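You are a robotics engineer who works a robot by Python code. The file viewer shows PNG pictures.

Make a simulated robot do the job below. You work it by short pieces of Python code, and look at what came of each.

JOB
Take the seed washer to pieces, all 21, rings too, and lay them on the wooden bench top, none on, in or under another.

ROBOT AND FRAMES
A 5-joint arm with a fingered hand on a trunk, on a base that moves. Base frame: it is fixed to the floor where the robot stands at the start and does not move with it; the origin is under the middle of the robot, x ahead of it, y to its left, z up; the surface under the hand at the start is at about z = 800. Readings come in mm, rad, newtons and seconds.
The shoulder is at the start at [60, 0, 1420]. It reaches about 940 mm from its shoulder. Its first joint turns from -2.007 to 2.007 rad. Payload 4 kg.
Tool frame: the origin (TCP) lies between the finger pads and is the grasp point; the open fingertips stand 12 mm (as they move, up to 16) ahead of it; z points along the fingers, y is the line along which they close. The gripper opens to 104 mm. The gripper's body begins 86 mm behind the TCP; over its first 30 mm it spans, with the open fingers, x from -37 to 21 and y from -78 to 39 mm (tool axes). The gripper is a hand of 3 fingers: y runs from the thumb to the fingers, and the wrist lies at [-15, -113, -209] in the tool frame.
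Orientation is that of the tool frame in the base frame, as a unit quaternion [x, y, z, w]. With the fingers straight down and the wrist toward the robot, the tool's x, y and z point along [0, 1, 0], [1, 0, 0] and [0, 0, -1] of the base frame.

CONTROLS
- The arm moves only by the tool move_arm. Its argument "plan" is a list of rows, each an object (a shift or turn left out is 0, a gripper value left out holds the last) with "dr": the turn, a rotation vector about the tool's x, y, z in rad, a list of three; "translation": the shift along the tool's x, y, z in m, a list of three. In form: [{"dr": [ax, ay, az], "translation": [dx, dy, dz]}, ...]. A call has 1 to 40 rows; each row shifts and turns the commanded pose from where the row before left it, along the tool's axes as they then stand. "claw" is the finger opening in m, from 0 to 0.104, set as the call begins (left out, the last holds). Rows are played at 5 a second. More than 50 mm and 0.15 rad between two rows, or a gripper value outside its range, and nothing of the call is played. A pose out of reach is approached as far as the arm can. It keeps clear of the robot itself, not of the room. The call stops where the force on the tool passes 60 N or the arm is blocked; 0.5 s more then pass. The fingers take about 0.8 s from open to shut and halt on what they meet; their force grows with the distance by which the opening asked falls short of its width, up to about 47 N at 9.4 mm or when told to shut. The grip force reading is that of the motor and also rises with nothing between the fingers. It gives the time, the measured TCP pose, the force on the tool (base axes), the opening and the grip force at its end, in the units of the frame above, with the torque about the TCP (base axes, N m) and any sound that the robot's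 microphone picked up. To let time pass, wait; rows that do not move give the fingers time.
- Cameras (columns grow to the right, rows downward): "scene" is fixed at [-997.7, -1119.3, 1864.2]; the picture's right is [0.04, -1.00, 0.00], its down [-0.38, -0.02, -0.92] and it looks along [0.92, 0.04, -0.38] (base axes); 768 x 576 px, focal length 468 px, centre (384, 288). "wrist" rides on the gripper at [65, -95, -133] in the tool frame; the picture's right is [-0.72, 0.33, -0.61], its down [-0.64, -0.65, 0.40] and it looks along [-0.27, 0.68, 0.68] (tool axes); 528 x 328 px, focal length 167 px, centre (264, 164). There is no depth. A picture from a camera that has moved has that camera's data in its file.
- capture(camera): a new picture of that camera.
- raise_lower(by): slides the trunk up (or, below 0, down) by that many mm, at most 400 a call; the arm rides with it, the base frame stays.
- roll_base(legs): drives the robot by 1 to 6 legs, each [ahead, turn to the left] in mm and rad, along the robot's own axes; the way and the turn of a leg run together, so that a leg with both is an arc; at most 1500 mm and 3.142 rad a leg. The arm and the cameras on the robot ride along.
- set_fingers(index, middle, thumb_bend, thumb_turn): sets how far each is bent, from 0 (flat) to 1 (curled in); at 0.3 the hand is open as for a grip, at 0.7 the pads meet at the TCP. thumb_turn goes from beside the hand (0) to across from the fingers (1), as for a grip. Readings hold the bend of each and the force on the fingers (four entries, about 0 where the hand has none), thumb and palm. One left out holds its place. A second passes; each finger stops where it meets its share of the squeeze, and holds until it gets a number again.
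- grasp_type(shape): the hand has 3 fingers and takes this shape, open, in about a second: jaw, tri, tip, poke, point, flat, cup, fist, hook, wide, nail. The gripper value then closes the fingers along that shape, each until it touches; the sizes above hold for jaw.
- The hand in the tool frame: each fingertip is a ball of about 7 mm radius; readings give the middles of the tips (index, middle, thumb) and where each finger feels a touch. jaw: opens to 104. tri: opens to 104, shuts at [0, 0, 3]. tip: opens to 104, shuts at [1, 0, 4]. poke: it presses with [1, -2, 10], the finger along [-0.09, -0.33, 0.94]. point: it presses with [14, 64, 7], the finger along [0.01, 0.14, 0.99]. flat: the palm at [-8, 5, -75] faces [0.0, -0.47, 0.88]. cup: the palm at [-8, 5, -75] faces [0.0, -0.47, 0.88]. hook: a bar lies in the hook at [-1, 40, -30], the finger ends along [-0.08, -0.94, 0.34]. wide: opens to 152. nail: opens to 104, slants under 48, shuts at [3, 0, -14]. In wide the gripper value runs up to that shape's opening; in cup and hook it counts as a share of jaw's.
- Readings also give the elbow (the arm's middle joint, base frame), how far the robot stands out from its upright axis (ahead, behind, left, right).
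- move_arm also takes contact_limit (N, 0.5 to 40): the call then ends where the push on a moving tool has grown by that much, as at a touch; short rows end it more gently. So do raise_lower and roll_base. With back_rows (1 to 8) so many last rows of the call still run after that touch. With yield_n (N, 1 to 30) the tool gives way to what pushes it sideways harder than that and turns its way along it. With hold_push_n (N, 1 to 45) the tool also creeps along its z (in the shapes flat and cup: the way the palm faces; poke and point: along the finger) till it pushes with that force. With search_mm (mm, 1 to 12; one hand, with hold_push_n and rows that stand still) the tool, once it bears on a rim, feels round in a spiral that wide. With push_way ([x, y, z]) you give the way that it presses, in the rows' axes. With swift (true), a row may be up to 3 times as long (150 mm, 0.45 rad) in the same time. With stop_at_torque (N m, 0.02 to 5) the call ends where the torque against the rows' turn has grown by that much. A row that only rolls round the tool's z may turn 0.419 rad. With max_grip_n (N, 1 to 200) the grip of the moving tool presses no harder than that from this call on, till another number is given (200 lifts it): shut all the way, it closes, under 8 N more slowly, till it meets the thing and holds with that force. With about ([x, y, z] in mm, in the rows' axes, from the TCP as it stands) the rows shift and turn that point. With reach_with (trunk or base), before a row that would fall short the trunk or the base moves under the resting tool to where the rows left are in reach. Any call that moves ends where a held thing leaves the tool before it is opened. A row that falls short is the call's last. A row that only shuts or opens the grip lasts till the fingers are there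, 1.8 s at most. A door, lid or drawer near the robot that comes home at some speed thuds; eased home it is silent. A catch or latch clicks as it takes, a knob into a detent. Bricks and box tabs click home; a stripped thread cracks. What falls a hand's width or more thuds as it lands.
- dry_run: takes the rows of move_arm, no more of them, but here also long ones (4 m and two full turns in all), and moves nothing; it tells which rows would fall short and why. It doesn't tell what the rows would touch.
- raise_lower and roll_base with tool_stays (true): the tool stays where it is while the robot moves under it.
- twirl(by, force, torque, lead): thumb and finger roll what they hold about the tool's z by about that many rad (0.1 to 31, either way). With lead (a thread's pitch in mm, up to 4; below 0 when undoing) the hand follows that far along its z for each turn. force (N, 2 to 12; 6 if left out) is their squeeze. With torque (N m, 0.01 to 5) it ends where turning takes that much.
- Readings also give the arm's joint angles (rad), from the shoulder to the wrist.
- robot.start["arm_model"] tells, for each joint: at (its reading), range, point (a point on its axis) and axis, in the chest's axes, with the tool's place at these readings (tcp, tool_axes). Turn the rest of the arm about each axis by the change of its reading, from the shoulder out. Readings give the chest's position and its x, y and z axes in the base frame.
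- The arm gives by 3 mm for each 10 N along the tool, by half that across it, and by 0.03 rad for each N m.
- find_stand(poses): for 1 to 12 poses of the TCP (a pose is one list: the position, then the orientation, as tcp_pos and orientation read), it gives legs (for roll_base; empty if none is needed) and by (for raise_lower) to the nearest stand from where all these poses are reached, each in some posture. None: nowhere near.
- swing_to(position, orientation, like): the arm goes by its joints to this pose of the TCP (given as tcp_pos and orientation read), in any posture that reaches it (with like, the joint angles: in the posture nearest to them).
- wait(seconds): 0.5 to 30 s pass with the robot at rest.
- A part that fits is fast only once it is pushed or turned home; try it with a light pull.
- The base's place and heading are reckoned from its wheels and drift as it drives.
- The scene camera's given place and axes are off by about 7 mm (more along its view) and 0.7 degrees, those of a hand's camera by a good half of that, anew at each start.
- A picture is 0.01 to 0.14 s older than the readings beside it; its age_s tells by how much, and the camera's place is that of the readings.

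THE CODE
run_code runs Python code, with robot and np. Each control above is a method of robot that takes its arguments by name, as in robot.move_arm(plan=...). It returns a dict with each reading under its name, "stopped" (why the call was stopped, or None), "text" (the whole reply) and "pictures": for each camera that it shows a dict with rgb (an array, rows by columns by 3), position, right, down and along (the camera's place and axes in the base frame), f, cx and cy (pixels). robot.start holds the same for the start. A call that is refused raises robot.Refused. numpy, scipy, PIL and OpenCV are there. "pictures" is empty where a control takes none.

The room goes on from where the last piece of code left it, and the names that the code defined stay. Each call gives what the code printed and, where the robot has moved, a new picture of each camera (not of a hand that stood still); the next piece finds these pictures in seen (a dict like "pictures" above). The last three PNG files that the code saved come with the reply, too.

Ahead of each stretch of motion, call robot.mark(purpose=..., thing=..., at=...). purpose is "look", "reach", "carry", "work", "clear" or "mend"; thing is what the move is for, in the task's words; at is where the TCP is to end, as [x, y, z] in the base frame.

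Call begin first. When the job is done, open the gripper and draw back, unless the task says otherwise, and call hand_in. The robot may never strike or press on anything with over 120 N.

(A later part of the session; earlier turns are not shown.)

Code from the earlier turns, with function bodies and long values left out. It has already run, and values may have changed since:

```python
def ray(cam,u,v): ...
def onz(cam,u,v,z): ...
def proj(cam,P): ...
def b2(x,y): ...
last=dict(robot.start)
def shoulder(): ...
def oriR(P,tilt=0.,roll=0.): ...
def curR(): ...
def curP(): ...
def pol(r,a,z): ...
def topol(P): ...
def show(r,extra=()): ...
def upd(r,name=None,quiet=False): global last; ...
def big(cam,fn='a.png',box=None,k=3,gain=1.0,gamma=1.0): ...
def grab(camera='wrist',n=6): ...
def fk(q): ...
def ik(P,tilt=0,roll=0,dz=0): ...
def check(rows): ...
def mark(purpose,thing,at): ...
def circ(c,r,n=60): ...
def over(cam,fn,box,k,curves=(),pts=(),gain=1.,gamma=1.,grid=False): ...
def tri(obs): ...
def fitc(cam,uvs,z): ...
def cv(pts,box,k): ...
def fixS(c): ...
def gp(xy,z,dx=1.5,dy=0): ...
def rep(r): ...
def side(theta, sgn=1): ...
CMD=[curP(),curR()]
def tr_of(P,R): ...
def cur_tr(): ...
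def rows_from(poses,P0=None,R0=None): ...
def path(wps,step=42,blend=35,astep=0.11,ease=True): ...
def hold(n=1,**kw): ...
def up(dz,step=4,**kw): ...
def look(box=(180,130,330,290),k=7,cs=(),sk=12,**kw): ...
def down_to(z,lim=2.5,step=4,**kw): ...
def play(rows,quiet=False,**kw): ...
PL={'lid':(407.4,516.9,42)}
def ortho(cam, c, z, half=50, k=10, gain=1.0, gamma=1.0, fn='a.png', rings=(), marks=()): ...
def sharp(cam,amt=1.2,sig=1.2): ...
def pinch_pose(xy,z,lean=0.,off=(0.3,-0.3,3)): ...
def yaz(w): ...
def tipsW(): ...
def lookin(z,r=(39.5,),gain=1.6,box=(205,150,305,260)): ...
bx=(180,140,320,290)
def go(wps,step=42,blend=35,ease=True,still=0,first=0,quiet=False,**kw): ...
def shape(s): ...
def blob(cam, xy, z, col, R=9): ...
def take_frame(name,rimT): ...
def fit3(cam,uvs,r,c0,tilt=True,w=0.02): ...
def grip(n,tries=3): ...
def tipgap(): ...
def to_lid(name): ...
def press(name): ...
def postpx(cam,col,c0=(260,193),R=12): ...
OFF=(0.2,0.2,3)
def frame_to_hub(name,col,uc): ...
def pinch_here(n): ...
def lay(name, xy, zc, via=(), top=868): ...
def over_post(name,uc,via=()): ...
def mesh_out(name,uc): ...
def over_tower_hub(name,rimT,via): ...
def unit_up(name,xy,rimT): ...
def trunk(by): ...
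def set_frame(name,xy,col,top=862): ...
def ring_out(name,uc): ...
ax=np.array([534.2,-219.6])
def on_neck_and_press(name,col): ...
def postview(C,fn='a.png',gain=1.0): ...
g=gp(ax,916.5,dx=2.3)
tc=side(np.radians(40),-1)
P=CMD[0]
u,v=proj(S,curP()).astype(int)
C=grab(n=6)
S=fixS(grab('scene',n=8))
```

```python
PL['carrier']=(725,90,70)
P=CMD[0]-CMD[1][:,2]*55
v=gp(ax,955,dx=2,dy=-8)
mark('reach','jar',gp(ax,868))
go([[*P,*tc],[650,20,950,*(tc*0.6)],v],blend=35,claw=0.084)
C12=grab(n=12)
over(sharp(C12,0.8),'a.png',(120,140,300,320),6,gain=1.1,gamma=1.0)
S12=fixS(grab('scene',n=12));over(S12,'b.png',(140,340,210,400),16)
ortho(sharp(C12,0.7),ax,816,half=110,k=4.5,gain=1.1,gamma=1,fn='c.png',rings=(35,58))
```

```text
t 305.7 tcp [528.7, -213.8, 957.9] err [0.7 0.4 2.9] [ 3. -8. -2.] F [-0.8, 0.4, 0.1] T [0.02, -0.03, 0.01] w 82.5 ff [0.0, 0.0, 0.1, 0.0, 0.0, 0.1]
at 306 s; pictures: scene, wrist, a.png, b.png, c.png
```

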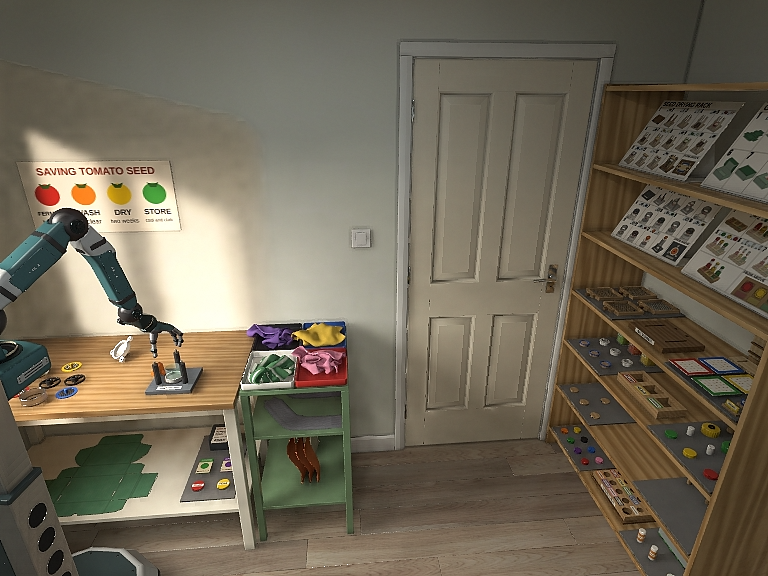

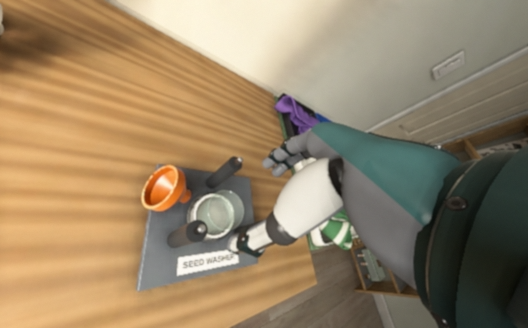

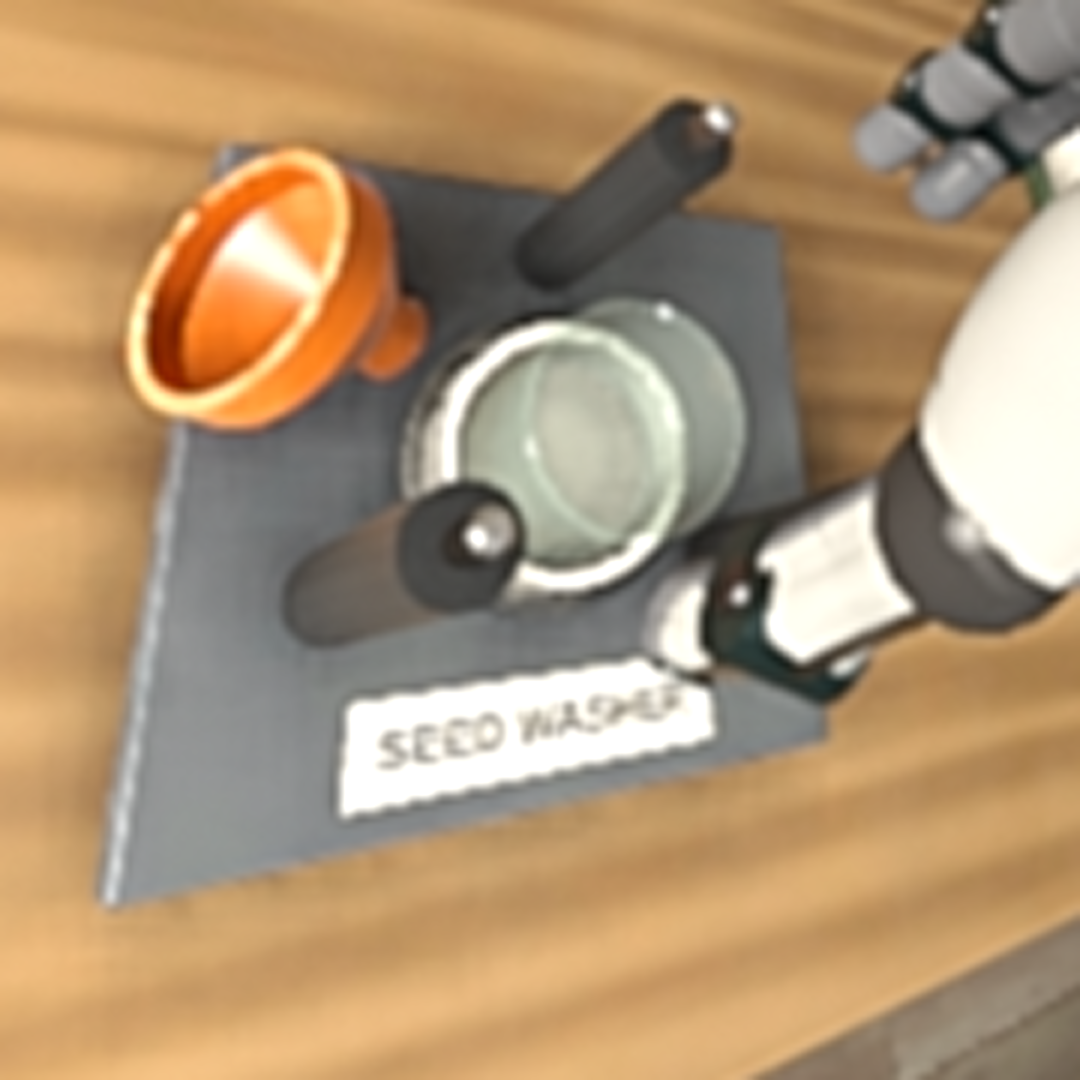

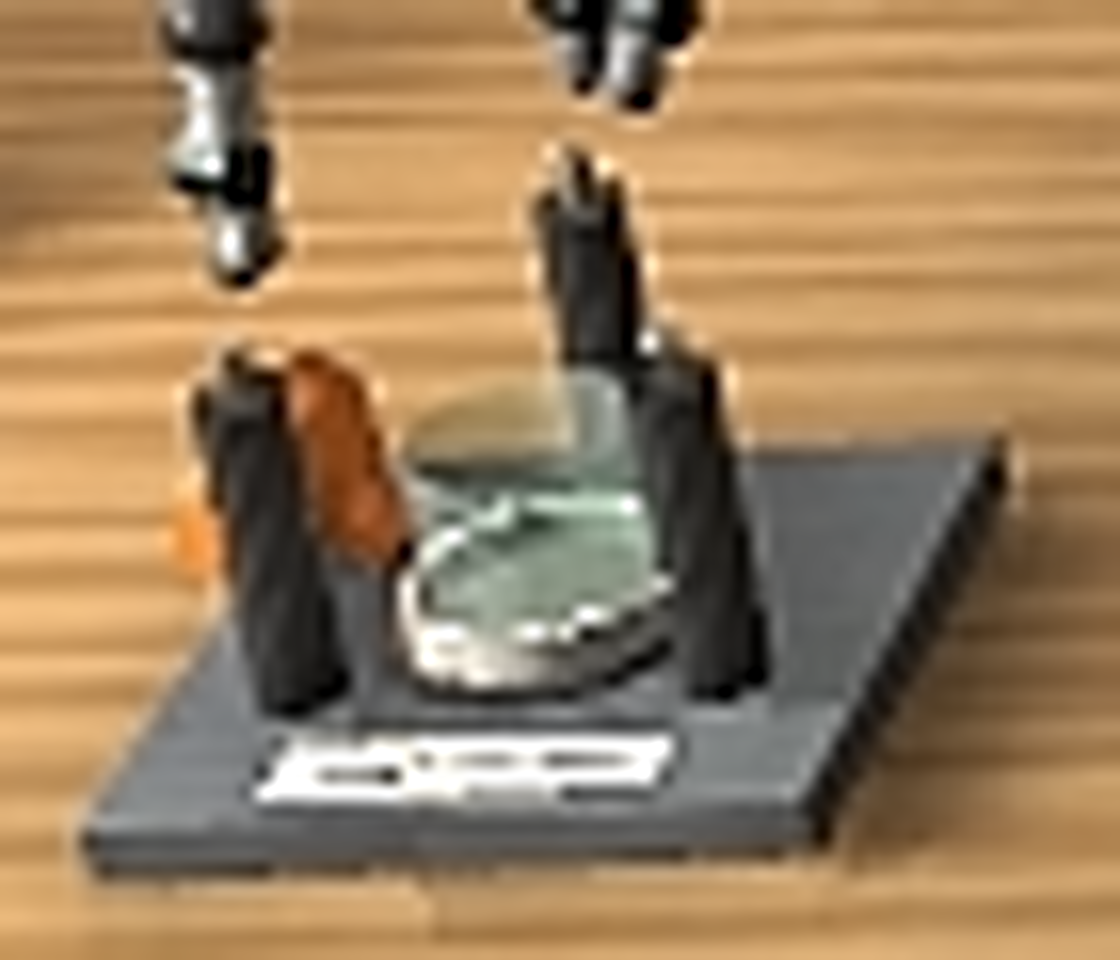

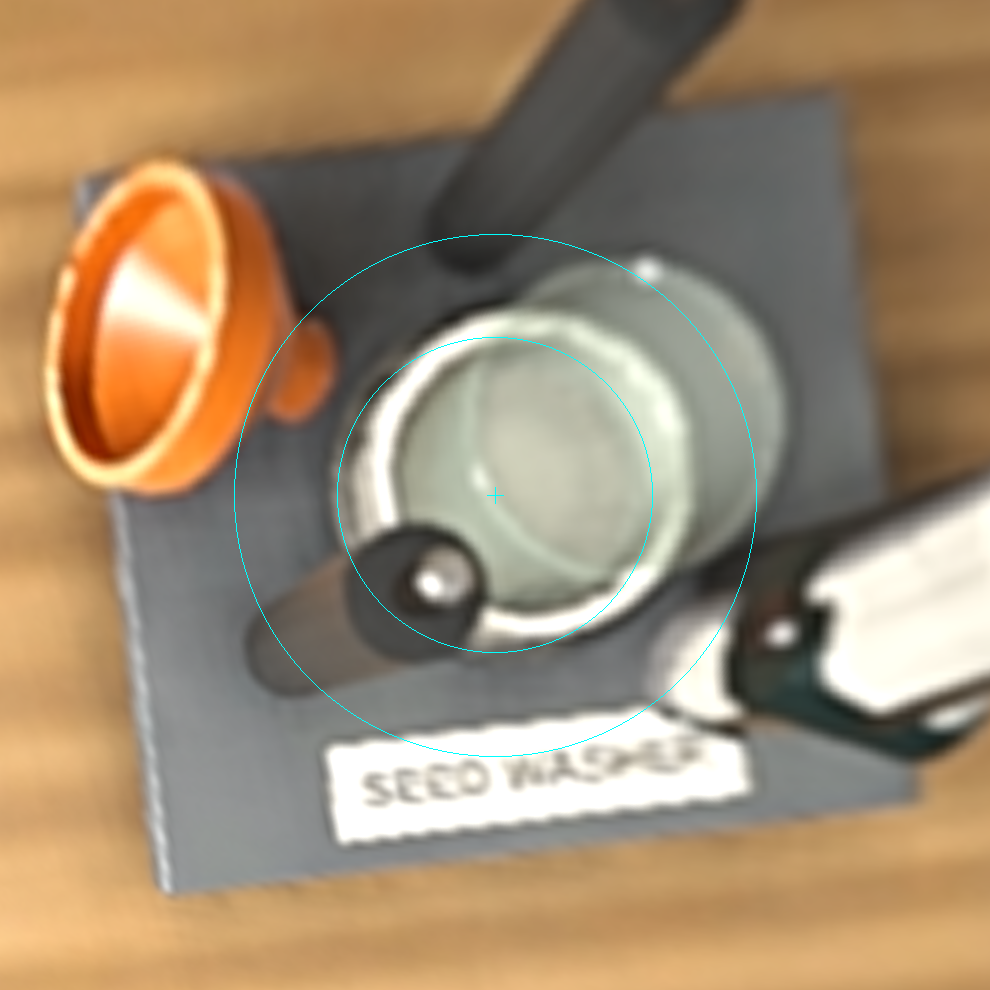

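```python
B3=(120,140,300,320);BS=(140,340,210,400)
jar=cv([(620,300),(680,320),(730,370),(747,430),(730,490),(690,530),(600,500),(550,470),(525,420),(535,355),(575,312)],B3,6)
for z in (860,866,872,878): print('jar',z,fitc(C12,jar,z))
dish=cv([(550,318),(480,345),(445,410),(445,470),(520,588),(570,592),(640,555),(682,490),(685,420),(640,350)],B3,6)
for z in (825,830,835): print('dish',z,fitc(C12,dish,z))
print('pinB',tri([(C12,cv([(716,117)],B3,6)[0]),(S12,cv([(572,155)],BS,16)[0])]))
print('pinL',tri([(C12,cv([(490,532)],B3,6)[0]),(S12,cv([(238,355)],BS,16)[0])]))
for z in (905,910,915): print(z,onz(C12,*cv([(716,117)],B3,6)[0],z),onz(C12,*cv([(490,532)],B3,6)[0],z))
legs={k:ax+58.5*np.array([np.cos(np.radians(a)),np.sin(np.radians(a))]) for k,a in(('back',8),('left',128),('right',248))}
cs=[circ([*ax,868],29),circ([*ax,830],35),circ([*ax,816],35)]+[circ([*l,z],10.5) for l in legs.values() for z in (816,903)]+[circ([*l,913],4) for l in legs.values()]
over(sharp(C12,0.8),'a.png',B3,6,cs,gain=1.1)
over(S12,'b.png',BS,16,cs);print(legs)
```

```text
jar 860 (array([ 539.49, -227.61,   28.82]), np.float64(4.55429077563981))
jar 866 (array([ 537.7 , -224.69,   28.06]), np.float64(4.434964380988198))
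jar 872 (array([ 535.92, -221.77,   27.31]), np.float64(4.315637986839139))
jar 878 (array([ 534.13, -218.86,   26.55]), np.float64(4.19631159311248))
dish 825 (array([ 537.35, -223.98,   35.27]), np.float64(1.990677994489836))
dish 830 (array([ 536.1 , -221.94,   34.6 ]), np.float64(1.9529757615502064))
dish 835 (array([ 534.85, -219.9 ,   33.94]), np.float64(1.91527352745765))
pinB (array([ 592.69, -213.68,  916.27]), [array([ 0.6, -0.6]), array([-0.2,  0.3])])
pinL (array([ 500.23, -175.51,  915.26]), [array([ 0.8, -0.6]), array([-0.2,  0.2])])
905 [ 599.18 -219.01  905.  ] [ 501.33 -178.31  905.  ]
910 [ 595.71 -216.22  910.  ] [ 500.51 -176.62  910.  ]
915 [ 592.23 -213.43  915.  ] [ 499.7  -174.94  915.  ]
{'back': array([ 592.13, -211.46]), 'left': array([ 498.18, -173.5 ]), 'right': array([ 512.29, -273.84])}
at 306 s; pictures: a.png, b.png
```

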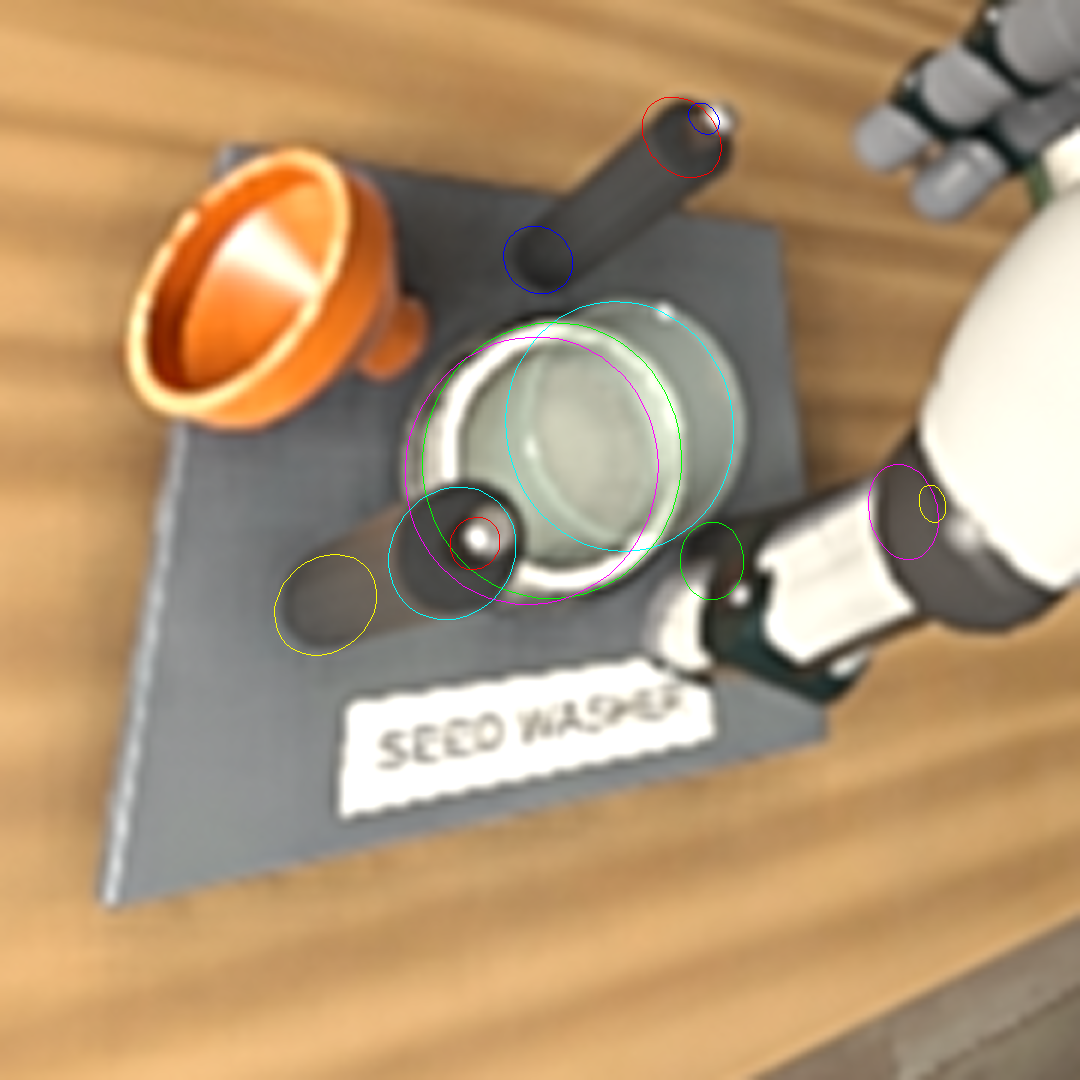

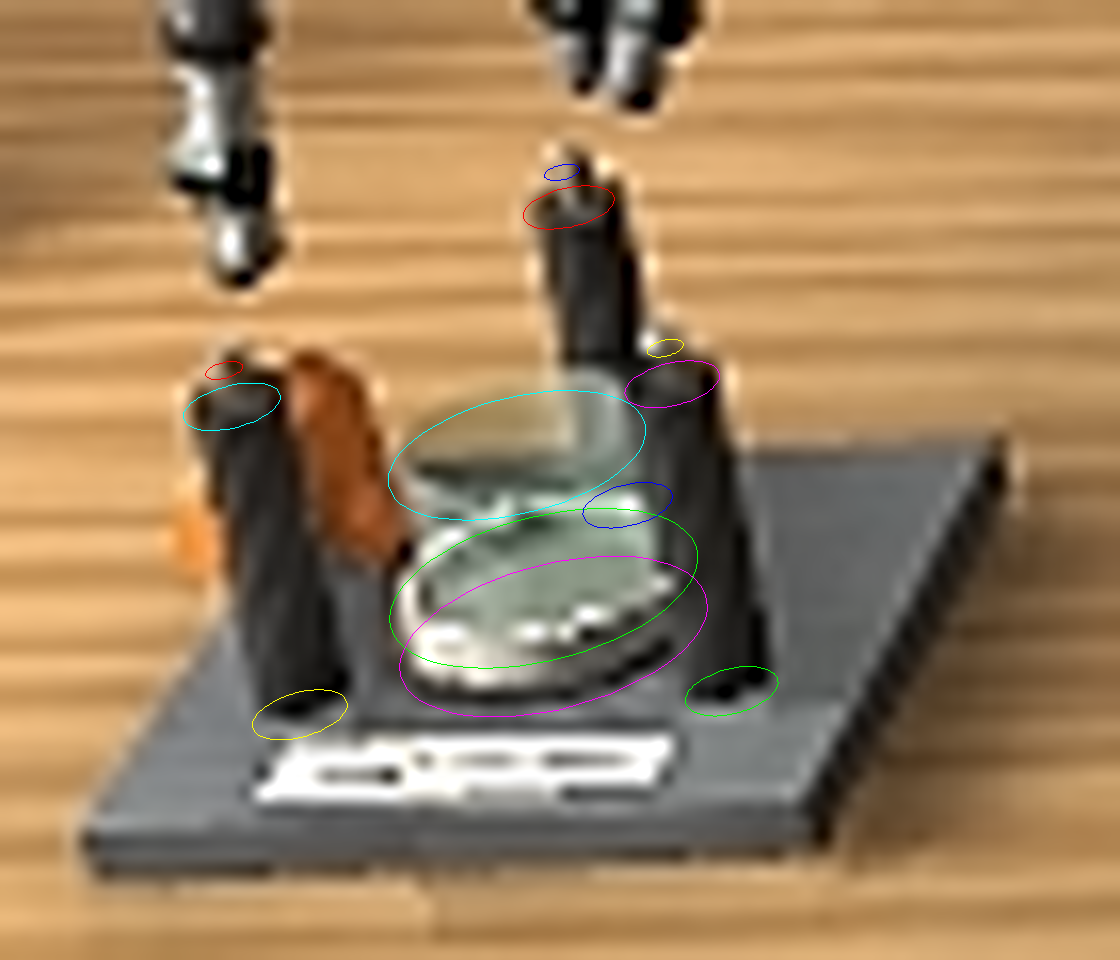

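```python
legs={'left':np.array([499.6,-174.6]),'back':np.array([592.8,-212.8]),'right':np.array([513.0,-274.8])}
w=pinch_pose(legs['left'],891,0,OFF)
mark('reach','left leg',w)
shape('tip')
go([pinch_pose(legs['left'],935,0,OFF),w],claw=0.036,step=14,blend=10)
def legview(xy,fn='a.png'):
    C=grab(n=8)
    ortho(sharp(C,.7),xy,905,half=35,k=12,gain=1.6,gamma=.8,fn=fn,rings=(10,),marks=[(*t[:2],7) for t in tipsW()[::2]])
    print('tips centre',(tipsW()[0]+tipsW()[2])/2,xy);return C
C=legview(legs['left'])
```

```text
t 308.9 tcp [497.8, -175.3, 892.6] err [-1.5 -0.6 -1.4] [ 3. -1. -0.] F [-0.3, 0.8, -0.8] T [0.0, 0.01, 0.03] w 38.0 ff [0.1, 0.0, 0.0, 0.1, 0.0, 0.0]
tips centre [ 497.22 -175.25  889.  ] [ 499.6 -174.6]
at 309 s; pictures: scene, wrist, a.png
```

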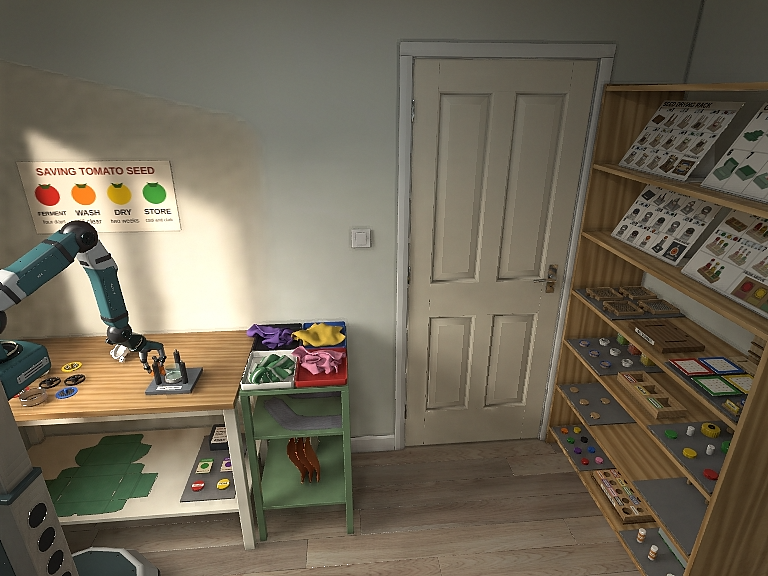

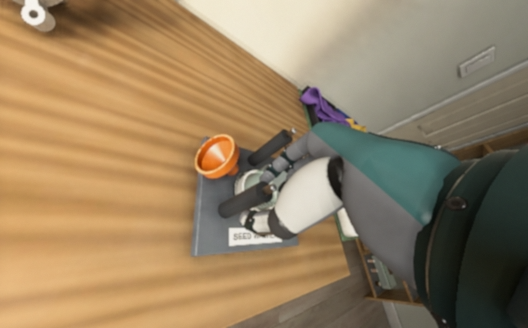

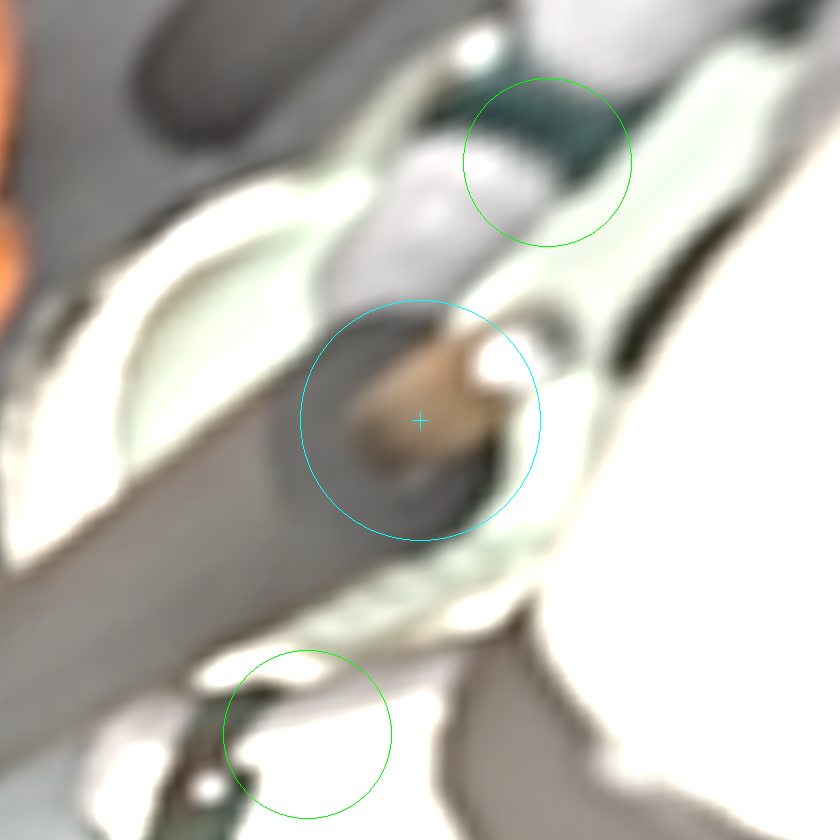

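```python
go([CMD[0]+[2.2,1.5,0]],claw=0.03,still=1)
C=legview(legs['left'],'b.png')
pinch_here(10)
mark('work','left leg',CMD[0]+[0,0,14])
up(12,step=2.5,contact_limit=4)
print(last['fingertips'])
C=grab(n=6);over(sharp(C,.7),'a.png',(170,110,330,280),6,gain=1.2)
S=fixS(grab('scene',n=8));over(S,'c.png',BS,14)
```

```text
t 309.8 tcp [501.2, -173.5, 893.6] err [0.4 0.  0.3] [ 1. -2.  2.] F [1.0, -0.2, 0.1] T [0.01, 0.03, 0.0] w 30.2 ff [0.1, 0.0, 0.0, 0.0, 0.0, 0.0]
tips centre [ 500.97 -173.78  890.25] [ 499.6 -174.6]
t 310.9 tcp [501.3, -173.5, 893.6] err [0.5 0.  0.3] [ 1. -2.  2.] F [0.6, 0.9, -0.5] T [-0.01, 0.02, -0.04] w 19.6 ff [4.8, 0.0, 0.0, 0.0, 4.5, 0.1]
  !! mean force: [0.06, 0.21, 0.12]
  !! touch: [[0.1, 9.4, 5.0], -, [-1.3, -13.5, 3.1]]
t 311.9 tcp [501.2, -173.4, 893.8] err [0.4 0.1 0.5] [ 1. -2.  2.] F [0.6, 1.0, -0.3] T [0.02, -0.01, -0.03] w 19.0 ff [5.1, 0.0, 0.0, 0.0, 5.3, 0.0]
  !! mean force: [-0.03, 0.23, -0.34]
  !! touch: [[-1.2, 8.8, 3.3], -, [-1.0, -13.5, 2.9]]
t 312.5 tcp [501.4, -173.4, 893.7] err [0.6 0.1 0.4] [ 1. -2.  2.] F [0.6, -1.0, 0.4] T [-0.01, 0.03, 0.02] w 19.5 ff [6.2, 0.1, 0.1, 0.0, 6.0, 0.0]
  !! mean force: [0.6, 0.39, 0.19]
  !! touch: [[-0.8, 9.4, 3.1], -, [-1.3, -13.6, 3.4]]
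t 313.0 tcp [501.4, -173.4, 893.8] err [0.6 0.1 0.5] [ 1. -2.  2.] F [0.7, -0.6, 0.3] T [-0.03, -0.02, -0.01] w 19.0 ff [6.2, 0.0, 0.0, 0.0, 5.9, 0.0]
  !! mean force: [0.27, 0.0, -0.27]
  !! touch: [[-1.5, 9.2, 3.7], -, [-0.4, -13.0, 4.0]]
t 314.1 tcp [500.1, -173.7, 895.3] err [-0.7 -0.2  0. ] [-1. -3.  2.] F [-0.5, 1.8, 2.2] T [0.02, 0.0, 0.01] w 17.6 ff [7.5, 0.0, 0.0, 0.1, 8.4, 0.0]
  !! touch: [[-0.1, 9.5, 3.8], -, [-1.3, -13.5, 2.0]]
  !! stopped in row 3: the force on the tool changed by as much as was asked; the commanded pose now lies on the row's line, as far along as the tool got
[[0.5, 12.5, 3.8], [-8.7, -2.9, -58.7], [1.3, -17.5, 2.3]]
at 314 s; pictures: scene, wrist, b.png, a.png, c.png
```

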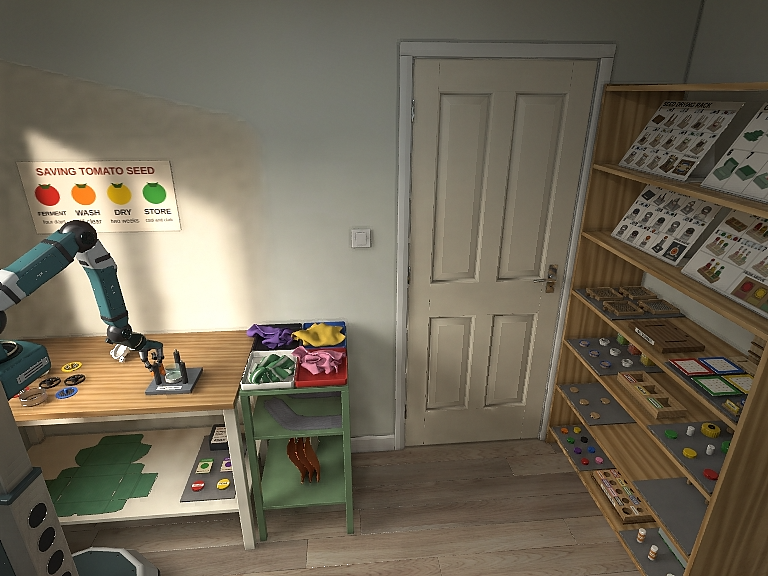

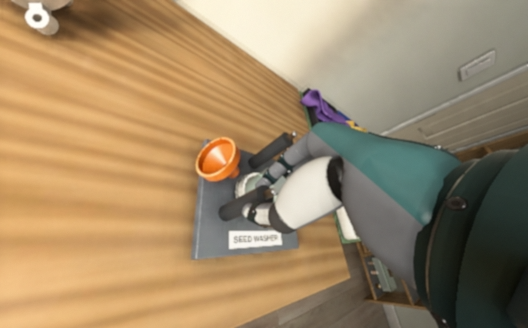

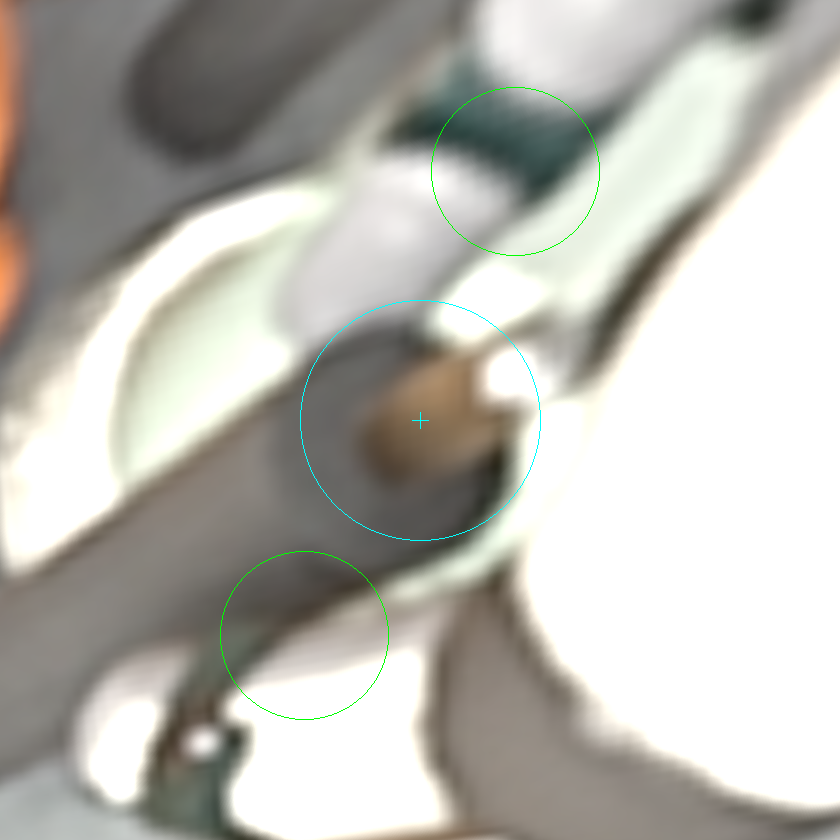

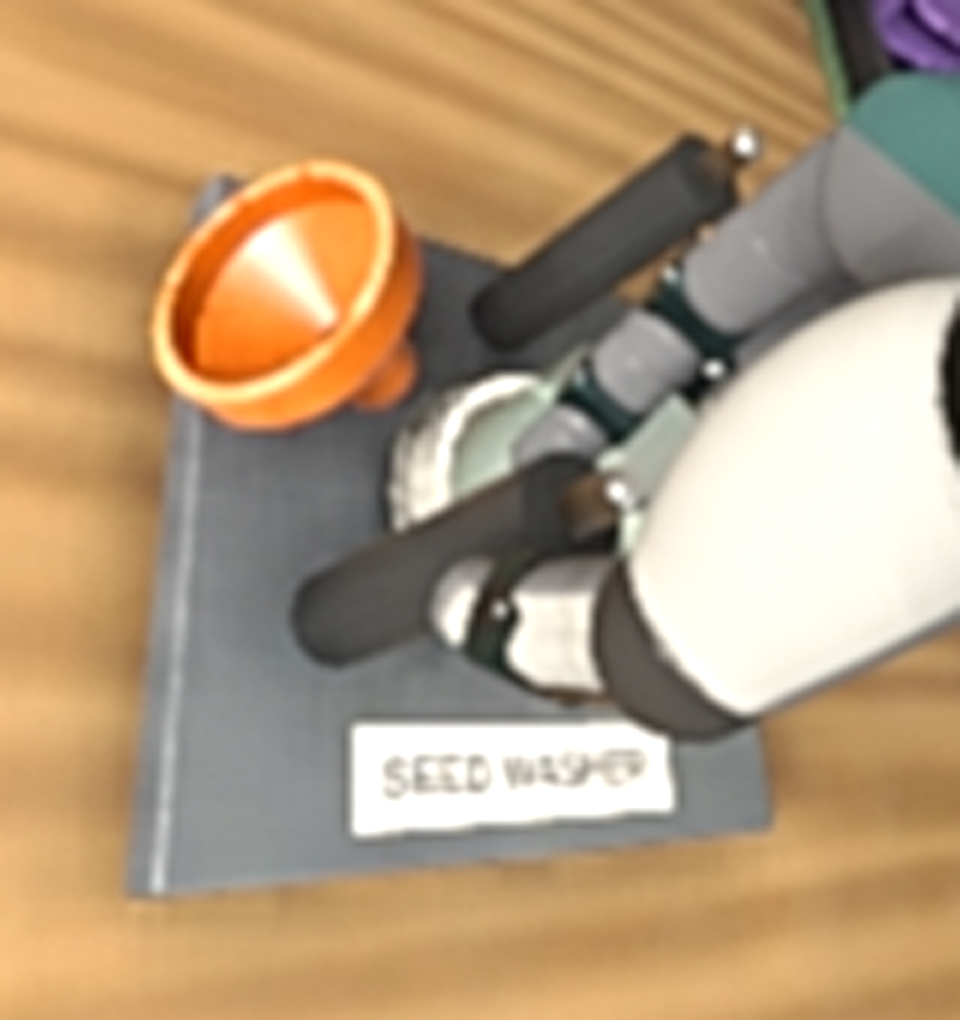

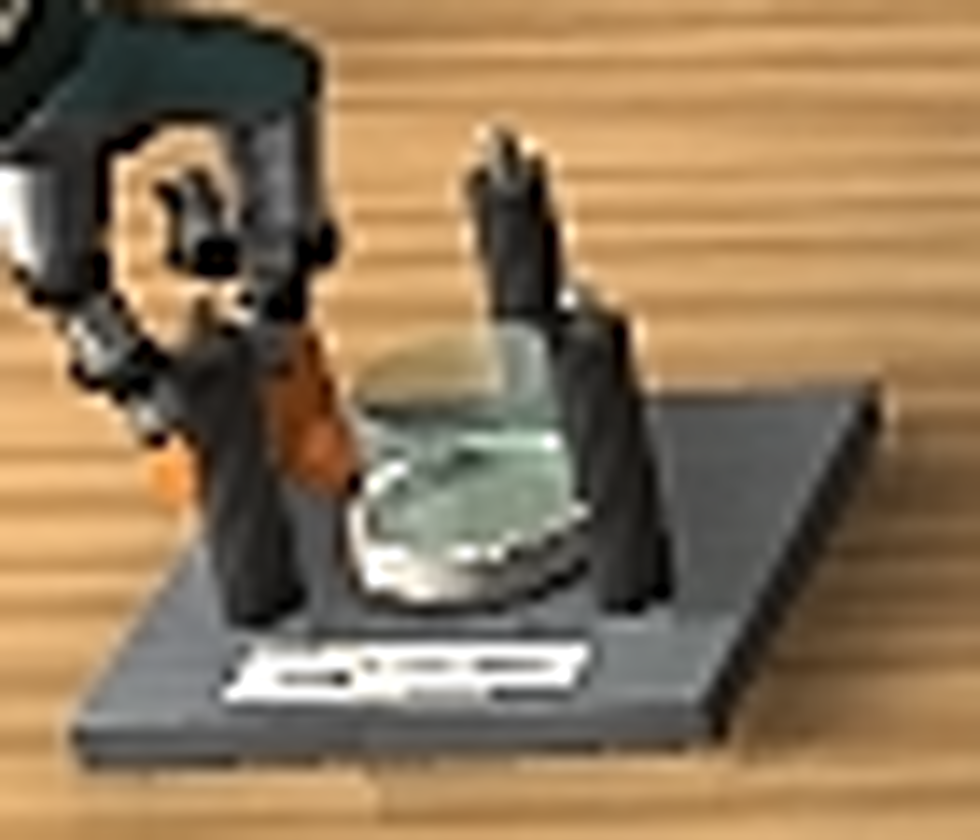

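```python
import inspect
S=fixS(grab('scene',n=8));W=grab(n=8)
print(bx,B3,BS)
print(proj(S,np.array([534,-220,830.])))
over(sharp(S,.7),'s.png',(330,250,450,350),9,gain=1.3,gamma=.8)
over(W,'w.png',(0,0,528,328),3,gain=1.3,gamma=.8)
over(S,'s0.png',(0,0,768,576),1.5)
```

```text
(180, 140, 320, 290) (120, 140, 300, 320) (140, 340, 210, 400)
[174.12 376.71]
at 314 s; pictures: s.png, w.png, s0.png
```

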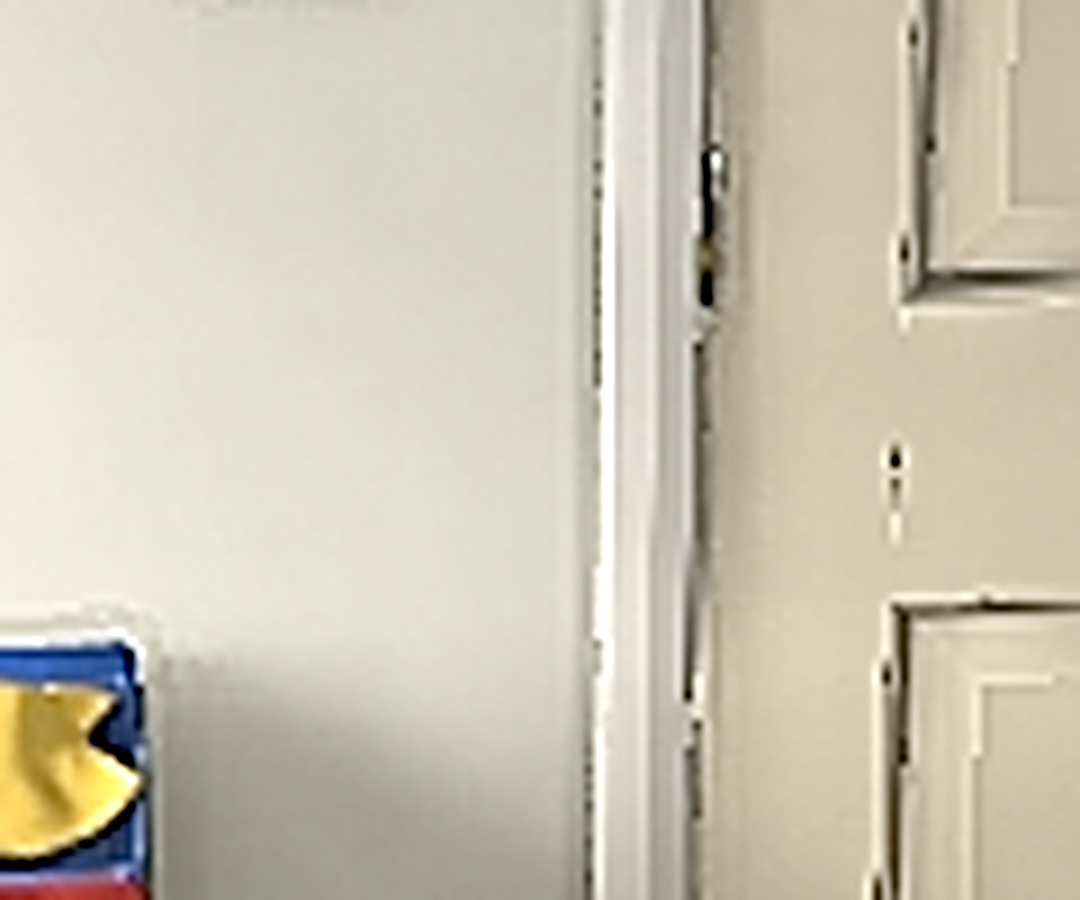

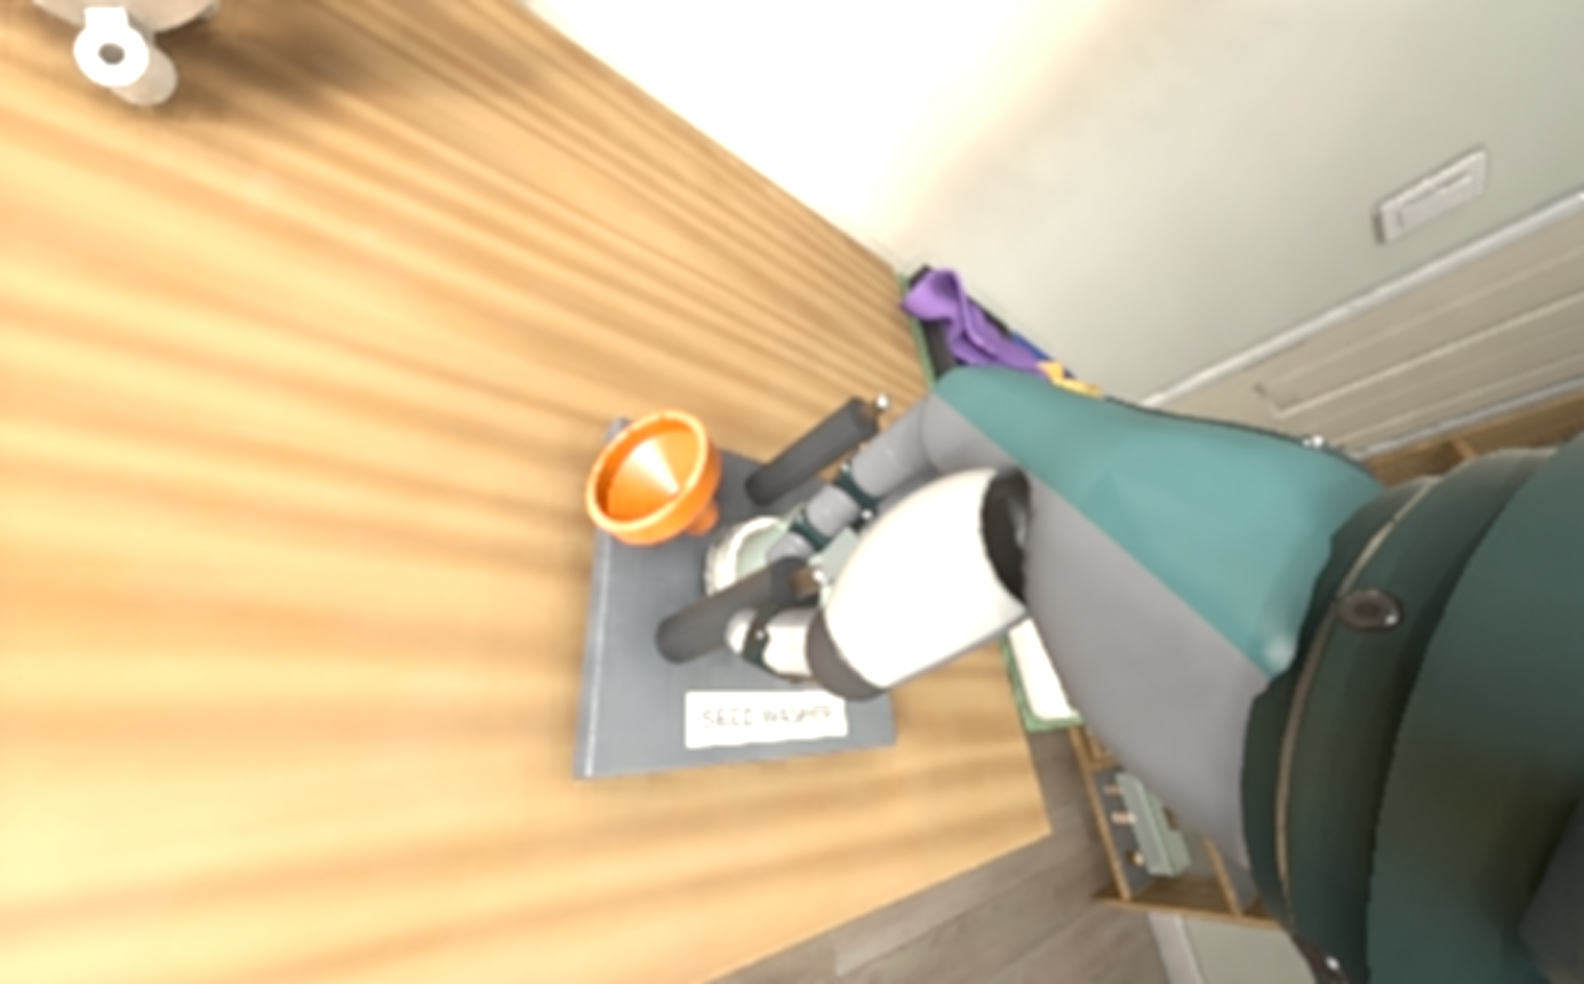

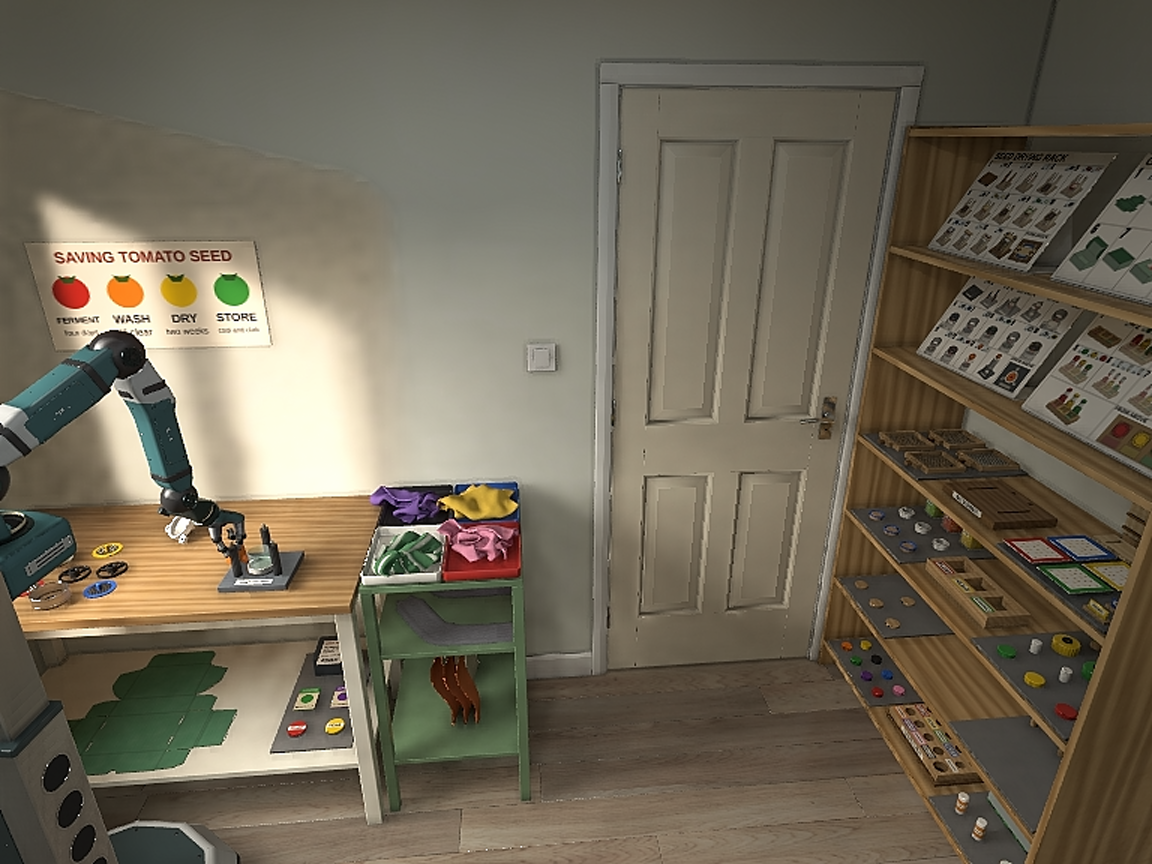

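```python
mark('work','leg',[500,-174,903])
W0=W
hold(3,claw=0,max_grip_n=14)
print(last['text'])
up(6,step=1.5,contact_limit=10)
print(last['text'])
W=grab(n=8)
over(sharp(W,.7),'w.png',(170,120,320,280),6,gain=1.3,gamma=.8)
over(sharp(W0,.7),'w0.png',(170,120,320,280),6,gain=1.3,gamma=.8)
```

```text
t 314.9 tcp [500.1, -173.4, 895.2] err [-0.7  0.1 -0.1] [ 1. -2.  2.] F [0.0, 2.0, 2.9] T [-0.02, 0.01, 0.02] w 16.5 ff [12.9, 0.1, 0.0, 0.1, 12.8, 0.1]
  !! mean force: [0.1, 1.55, 2.42]
  !! touch: [[-0.6, 8.3, 4.4], -, [-1.0, -12.3, 3.1]]
time_s: 314.9
tcp_pos: [500.1, -173.4, 895.2]
orientation: [0.836, 0.548, 0.001, 0.0]
contact_force: [0.0, 2.0, 2.9]
mean force: [0.1, 1.55, 2.42]
ft_torque: [-0.02, 0.01, 0.02]
gripper_width: 16.5
grip_force: 14.1
shape: tip
bend: [0.65, 1.0, 0.62, 1.0]
finger forces: [12.9, 0.1, 0.0, 0.1, 12.8, 0.1]
fingertips: [[0.5, 12.9, 3.8], [-8.7, -2.9, -58.7], [0.9, -17.2, 3.3]]
touch: [[-0.6, 8.3, 4.4], -, [-1.0, -12.3, 3.1]]
joint angles: [0.407, 1.0, 0.0, 2.093, 0.0, -0.599, 0.003]
elbow: [338.1, -119.9, 1454.9]
joints allow a turn about the tool's z of: [0.0, 0.0]
trunk travel left (down, up): [-818.0, 172.0]
robot x, y, heading: [-0.7, 0.7, -0.0]
stands out: [544.0, 286.0, 326.0, 326.0]
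chest position: [1.7, 2.3, 1305.8]
chest axes: [[1.0, 0.0001, 0.0], [-0.0001, 1.0, -0.0005], [0.0, 0.0005, 1.0]]
t 316.1 tcp [501.5, -173.7, 897.9] err [ 0.7 -0.2 -3.4] [2. 1. 2.] F [1.0, 0.2, -7.8] T [0.0, -0.03, 0.03] w 15.1 ff [11.3, 0.0, 0.0, 0.0, 11.0, 0.1]
  !! touch: [[-1.2, 9.9, 4.0], -, [-0.9, -12.0, 2.8]]
time_s: 316.1
tcp_pos: [501.5, -173.7, 897.9]
orientation: [0.836, 0.548, 0.0, -0.001]
contact_force: [1.0, 0.2, -7.8]
ft_torque: [0.0, -0.03, 0.03]
gripper_width: 15.1
grip_force: 14.0
shape: tip
bend: [0.64, 1.0, 0.63, 1.0]
finger forces: [11.3, 0.0, 0.0, 0.0, 11.0, 0.1]
fingertips: [[0.5, 12.9, 3.8], [-8.7, -2.9, -58.7], [0.9, -17.2, 3.3]]
touch: [[-1.2, 9.9, 4.0], -, [-0.9, -12.0, 2.8]]
joint angles: [0.407, 0.991, 0.0, 2.1, 0.0, -0.595, 0.003]
elbow: [339.9, -122.2, 1459.3]
joints allow a turn about the tool's z of: [0.0, 0.0]
trunk travel left (down, up): [-818.0, 172.0]
robot x, y, heading: [-0.7, 0.7, -0.0]
stands out: [544.0, 286.0, 326.0, 326.0]
chest position: [0.7, -0.6, 1305.9]
chest axes: [[1.0, -0.0001, -0.0006], [0.0001, 1.0, 0.0001], [0.0006, -0.0001, 1.0]]
at 316 s; pictures: scene, wrist, w.png, w0.png
```

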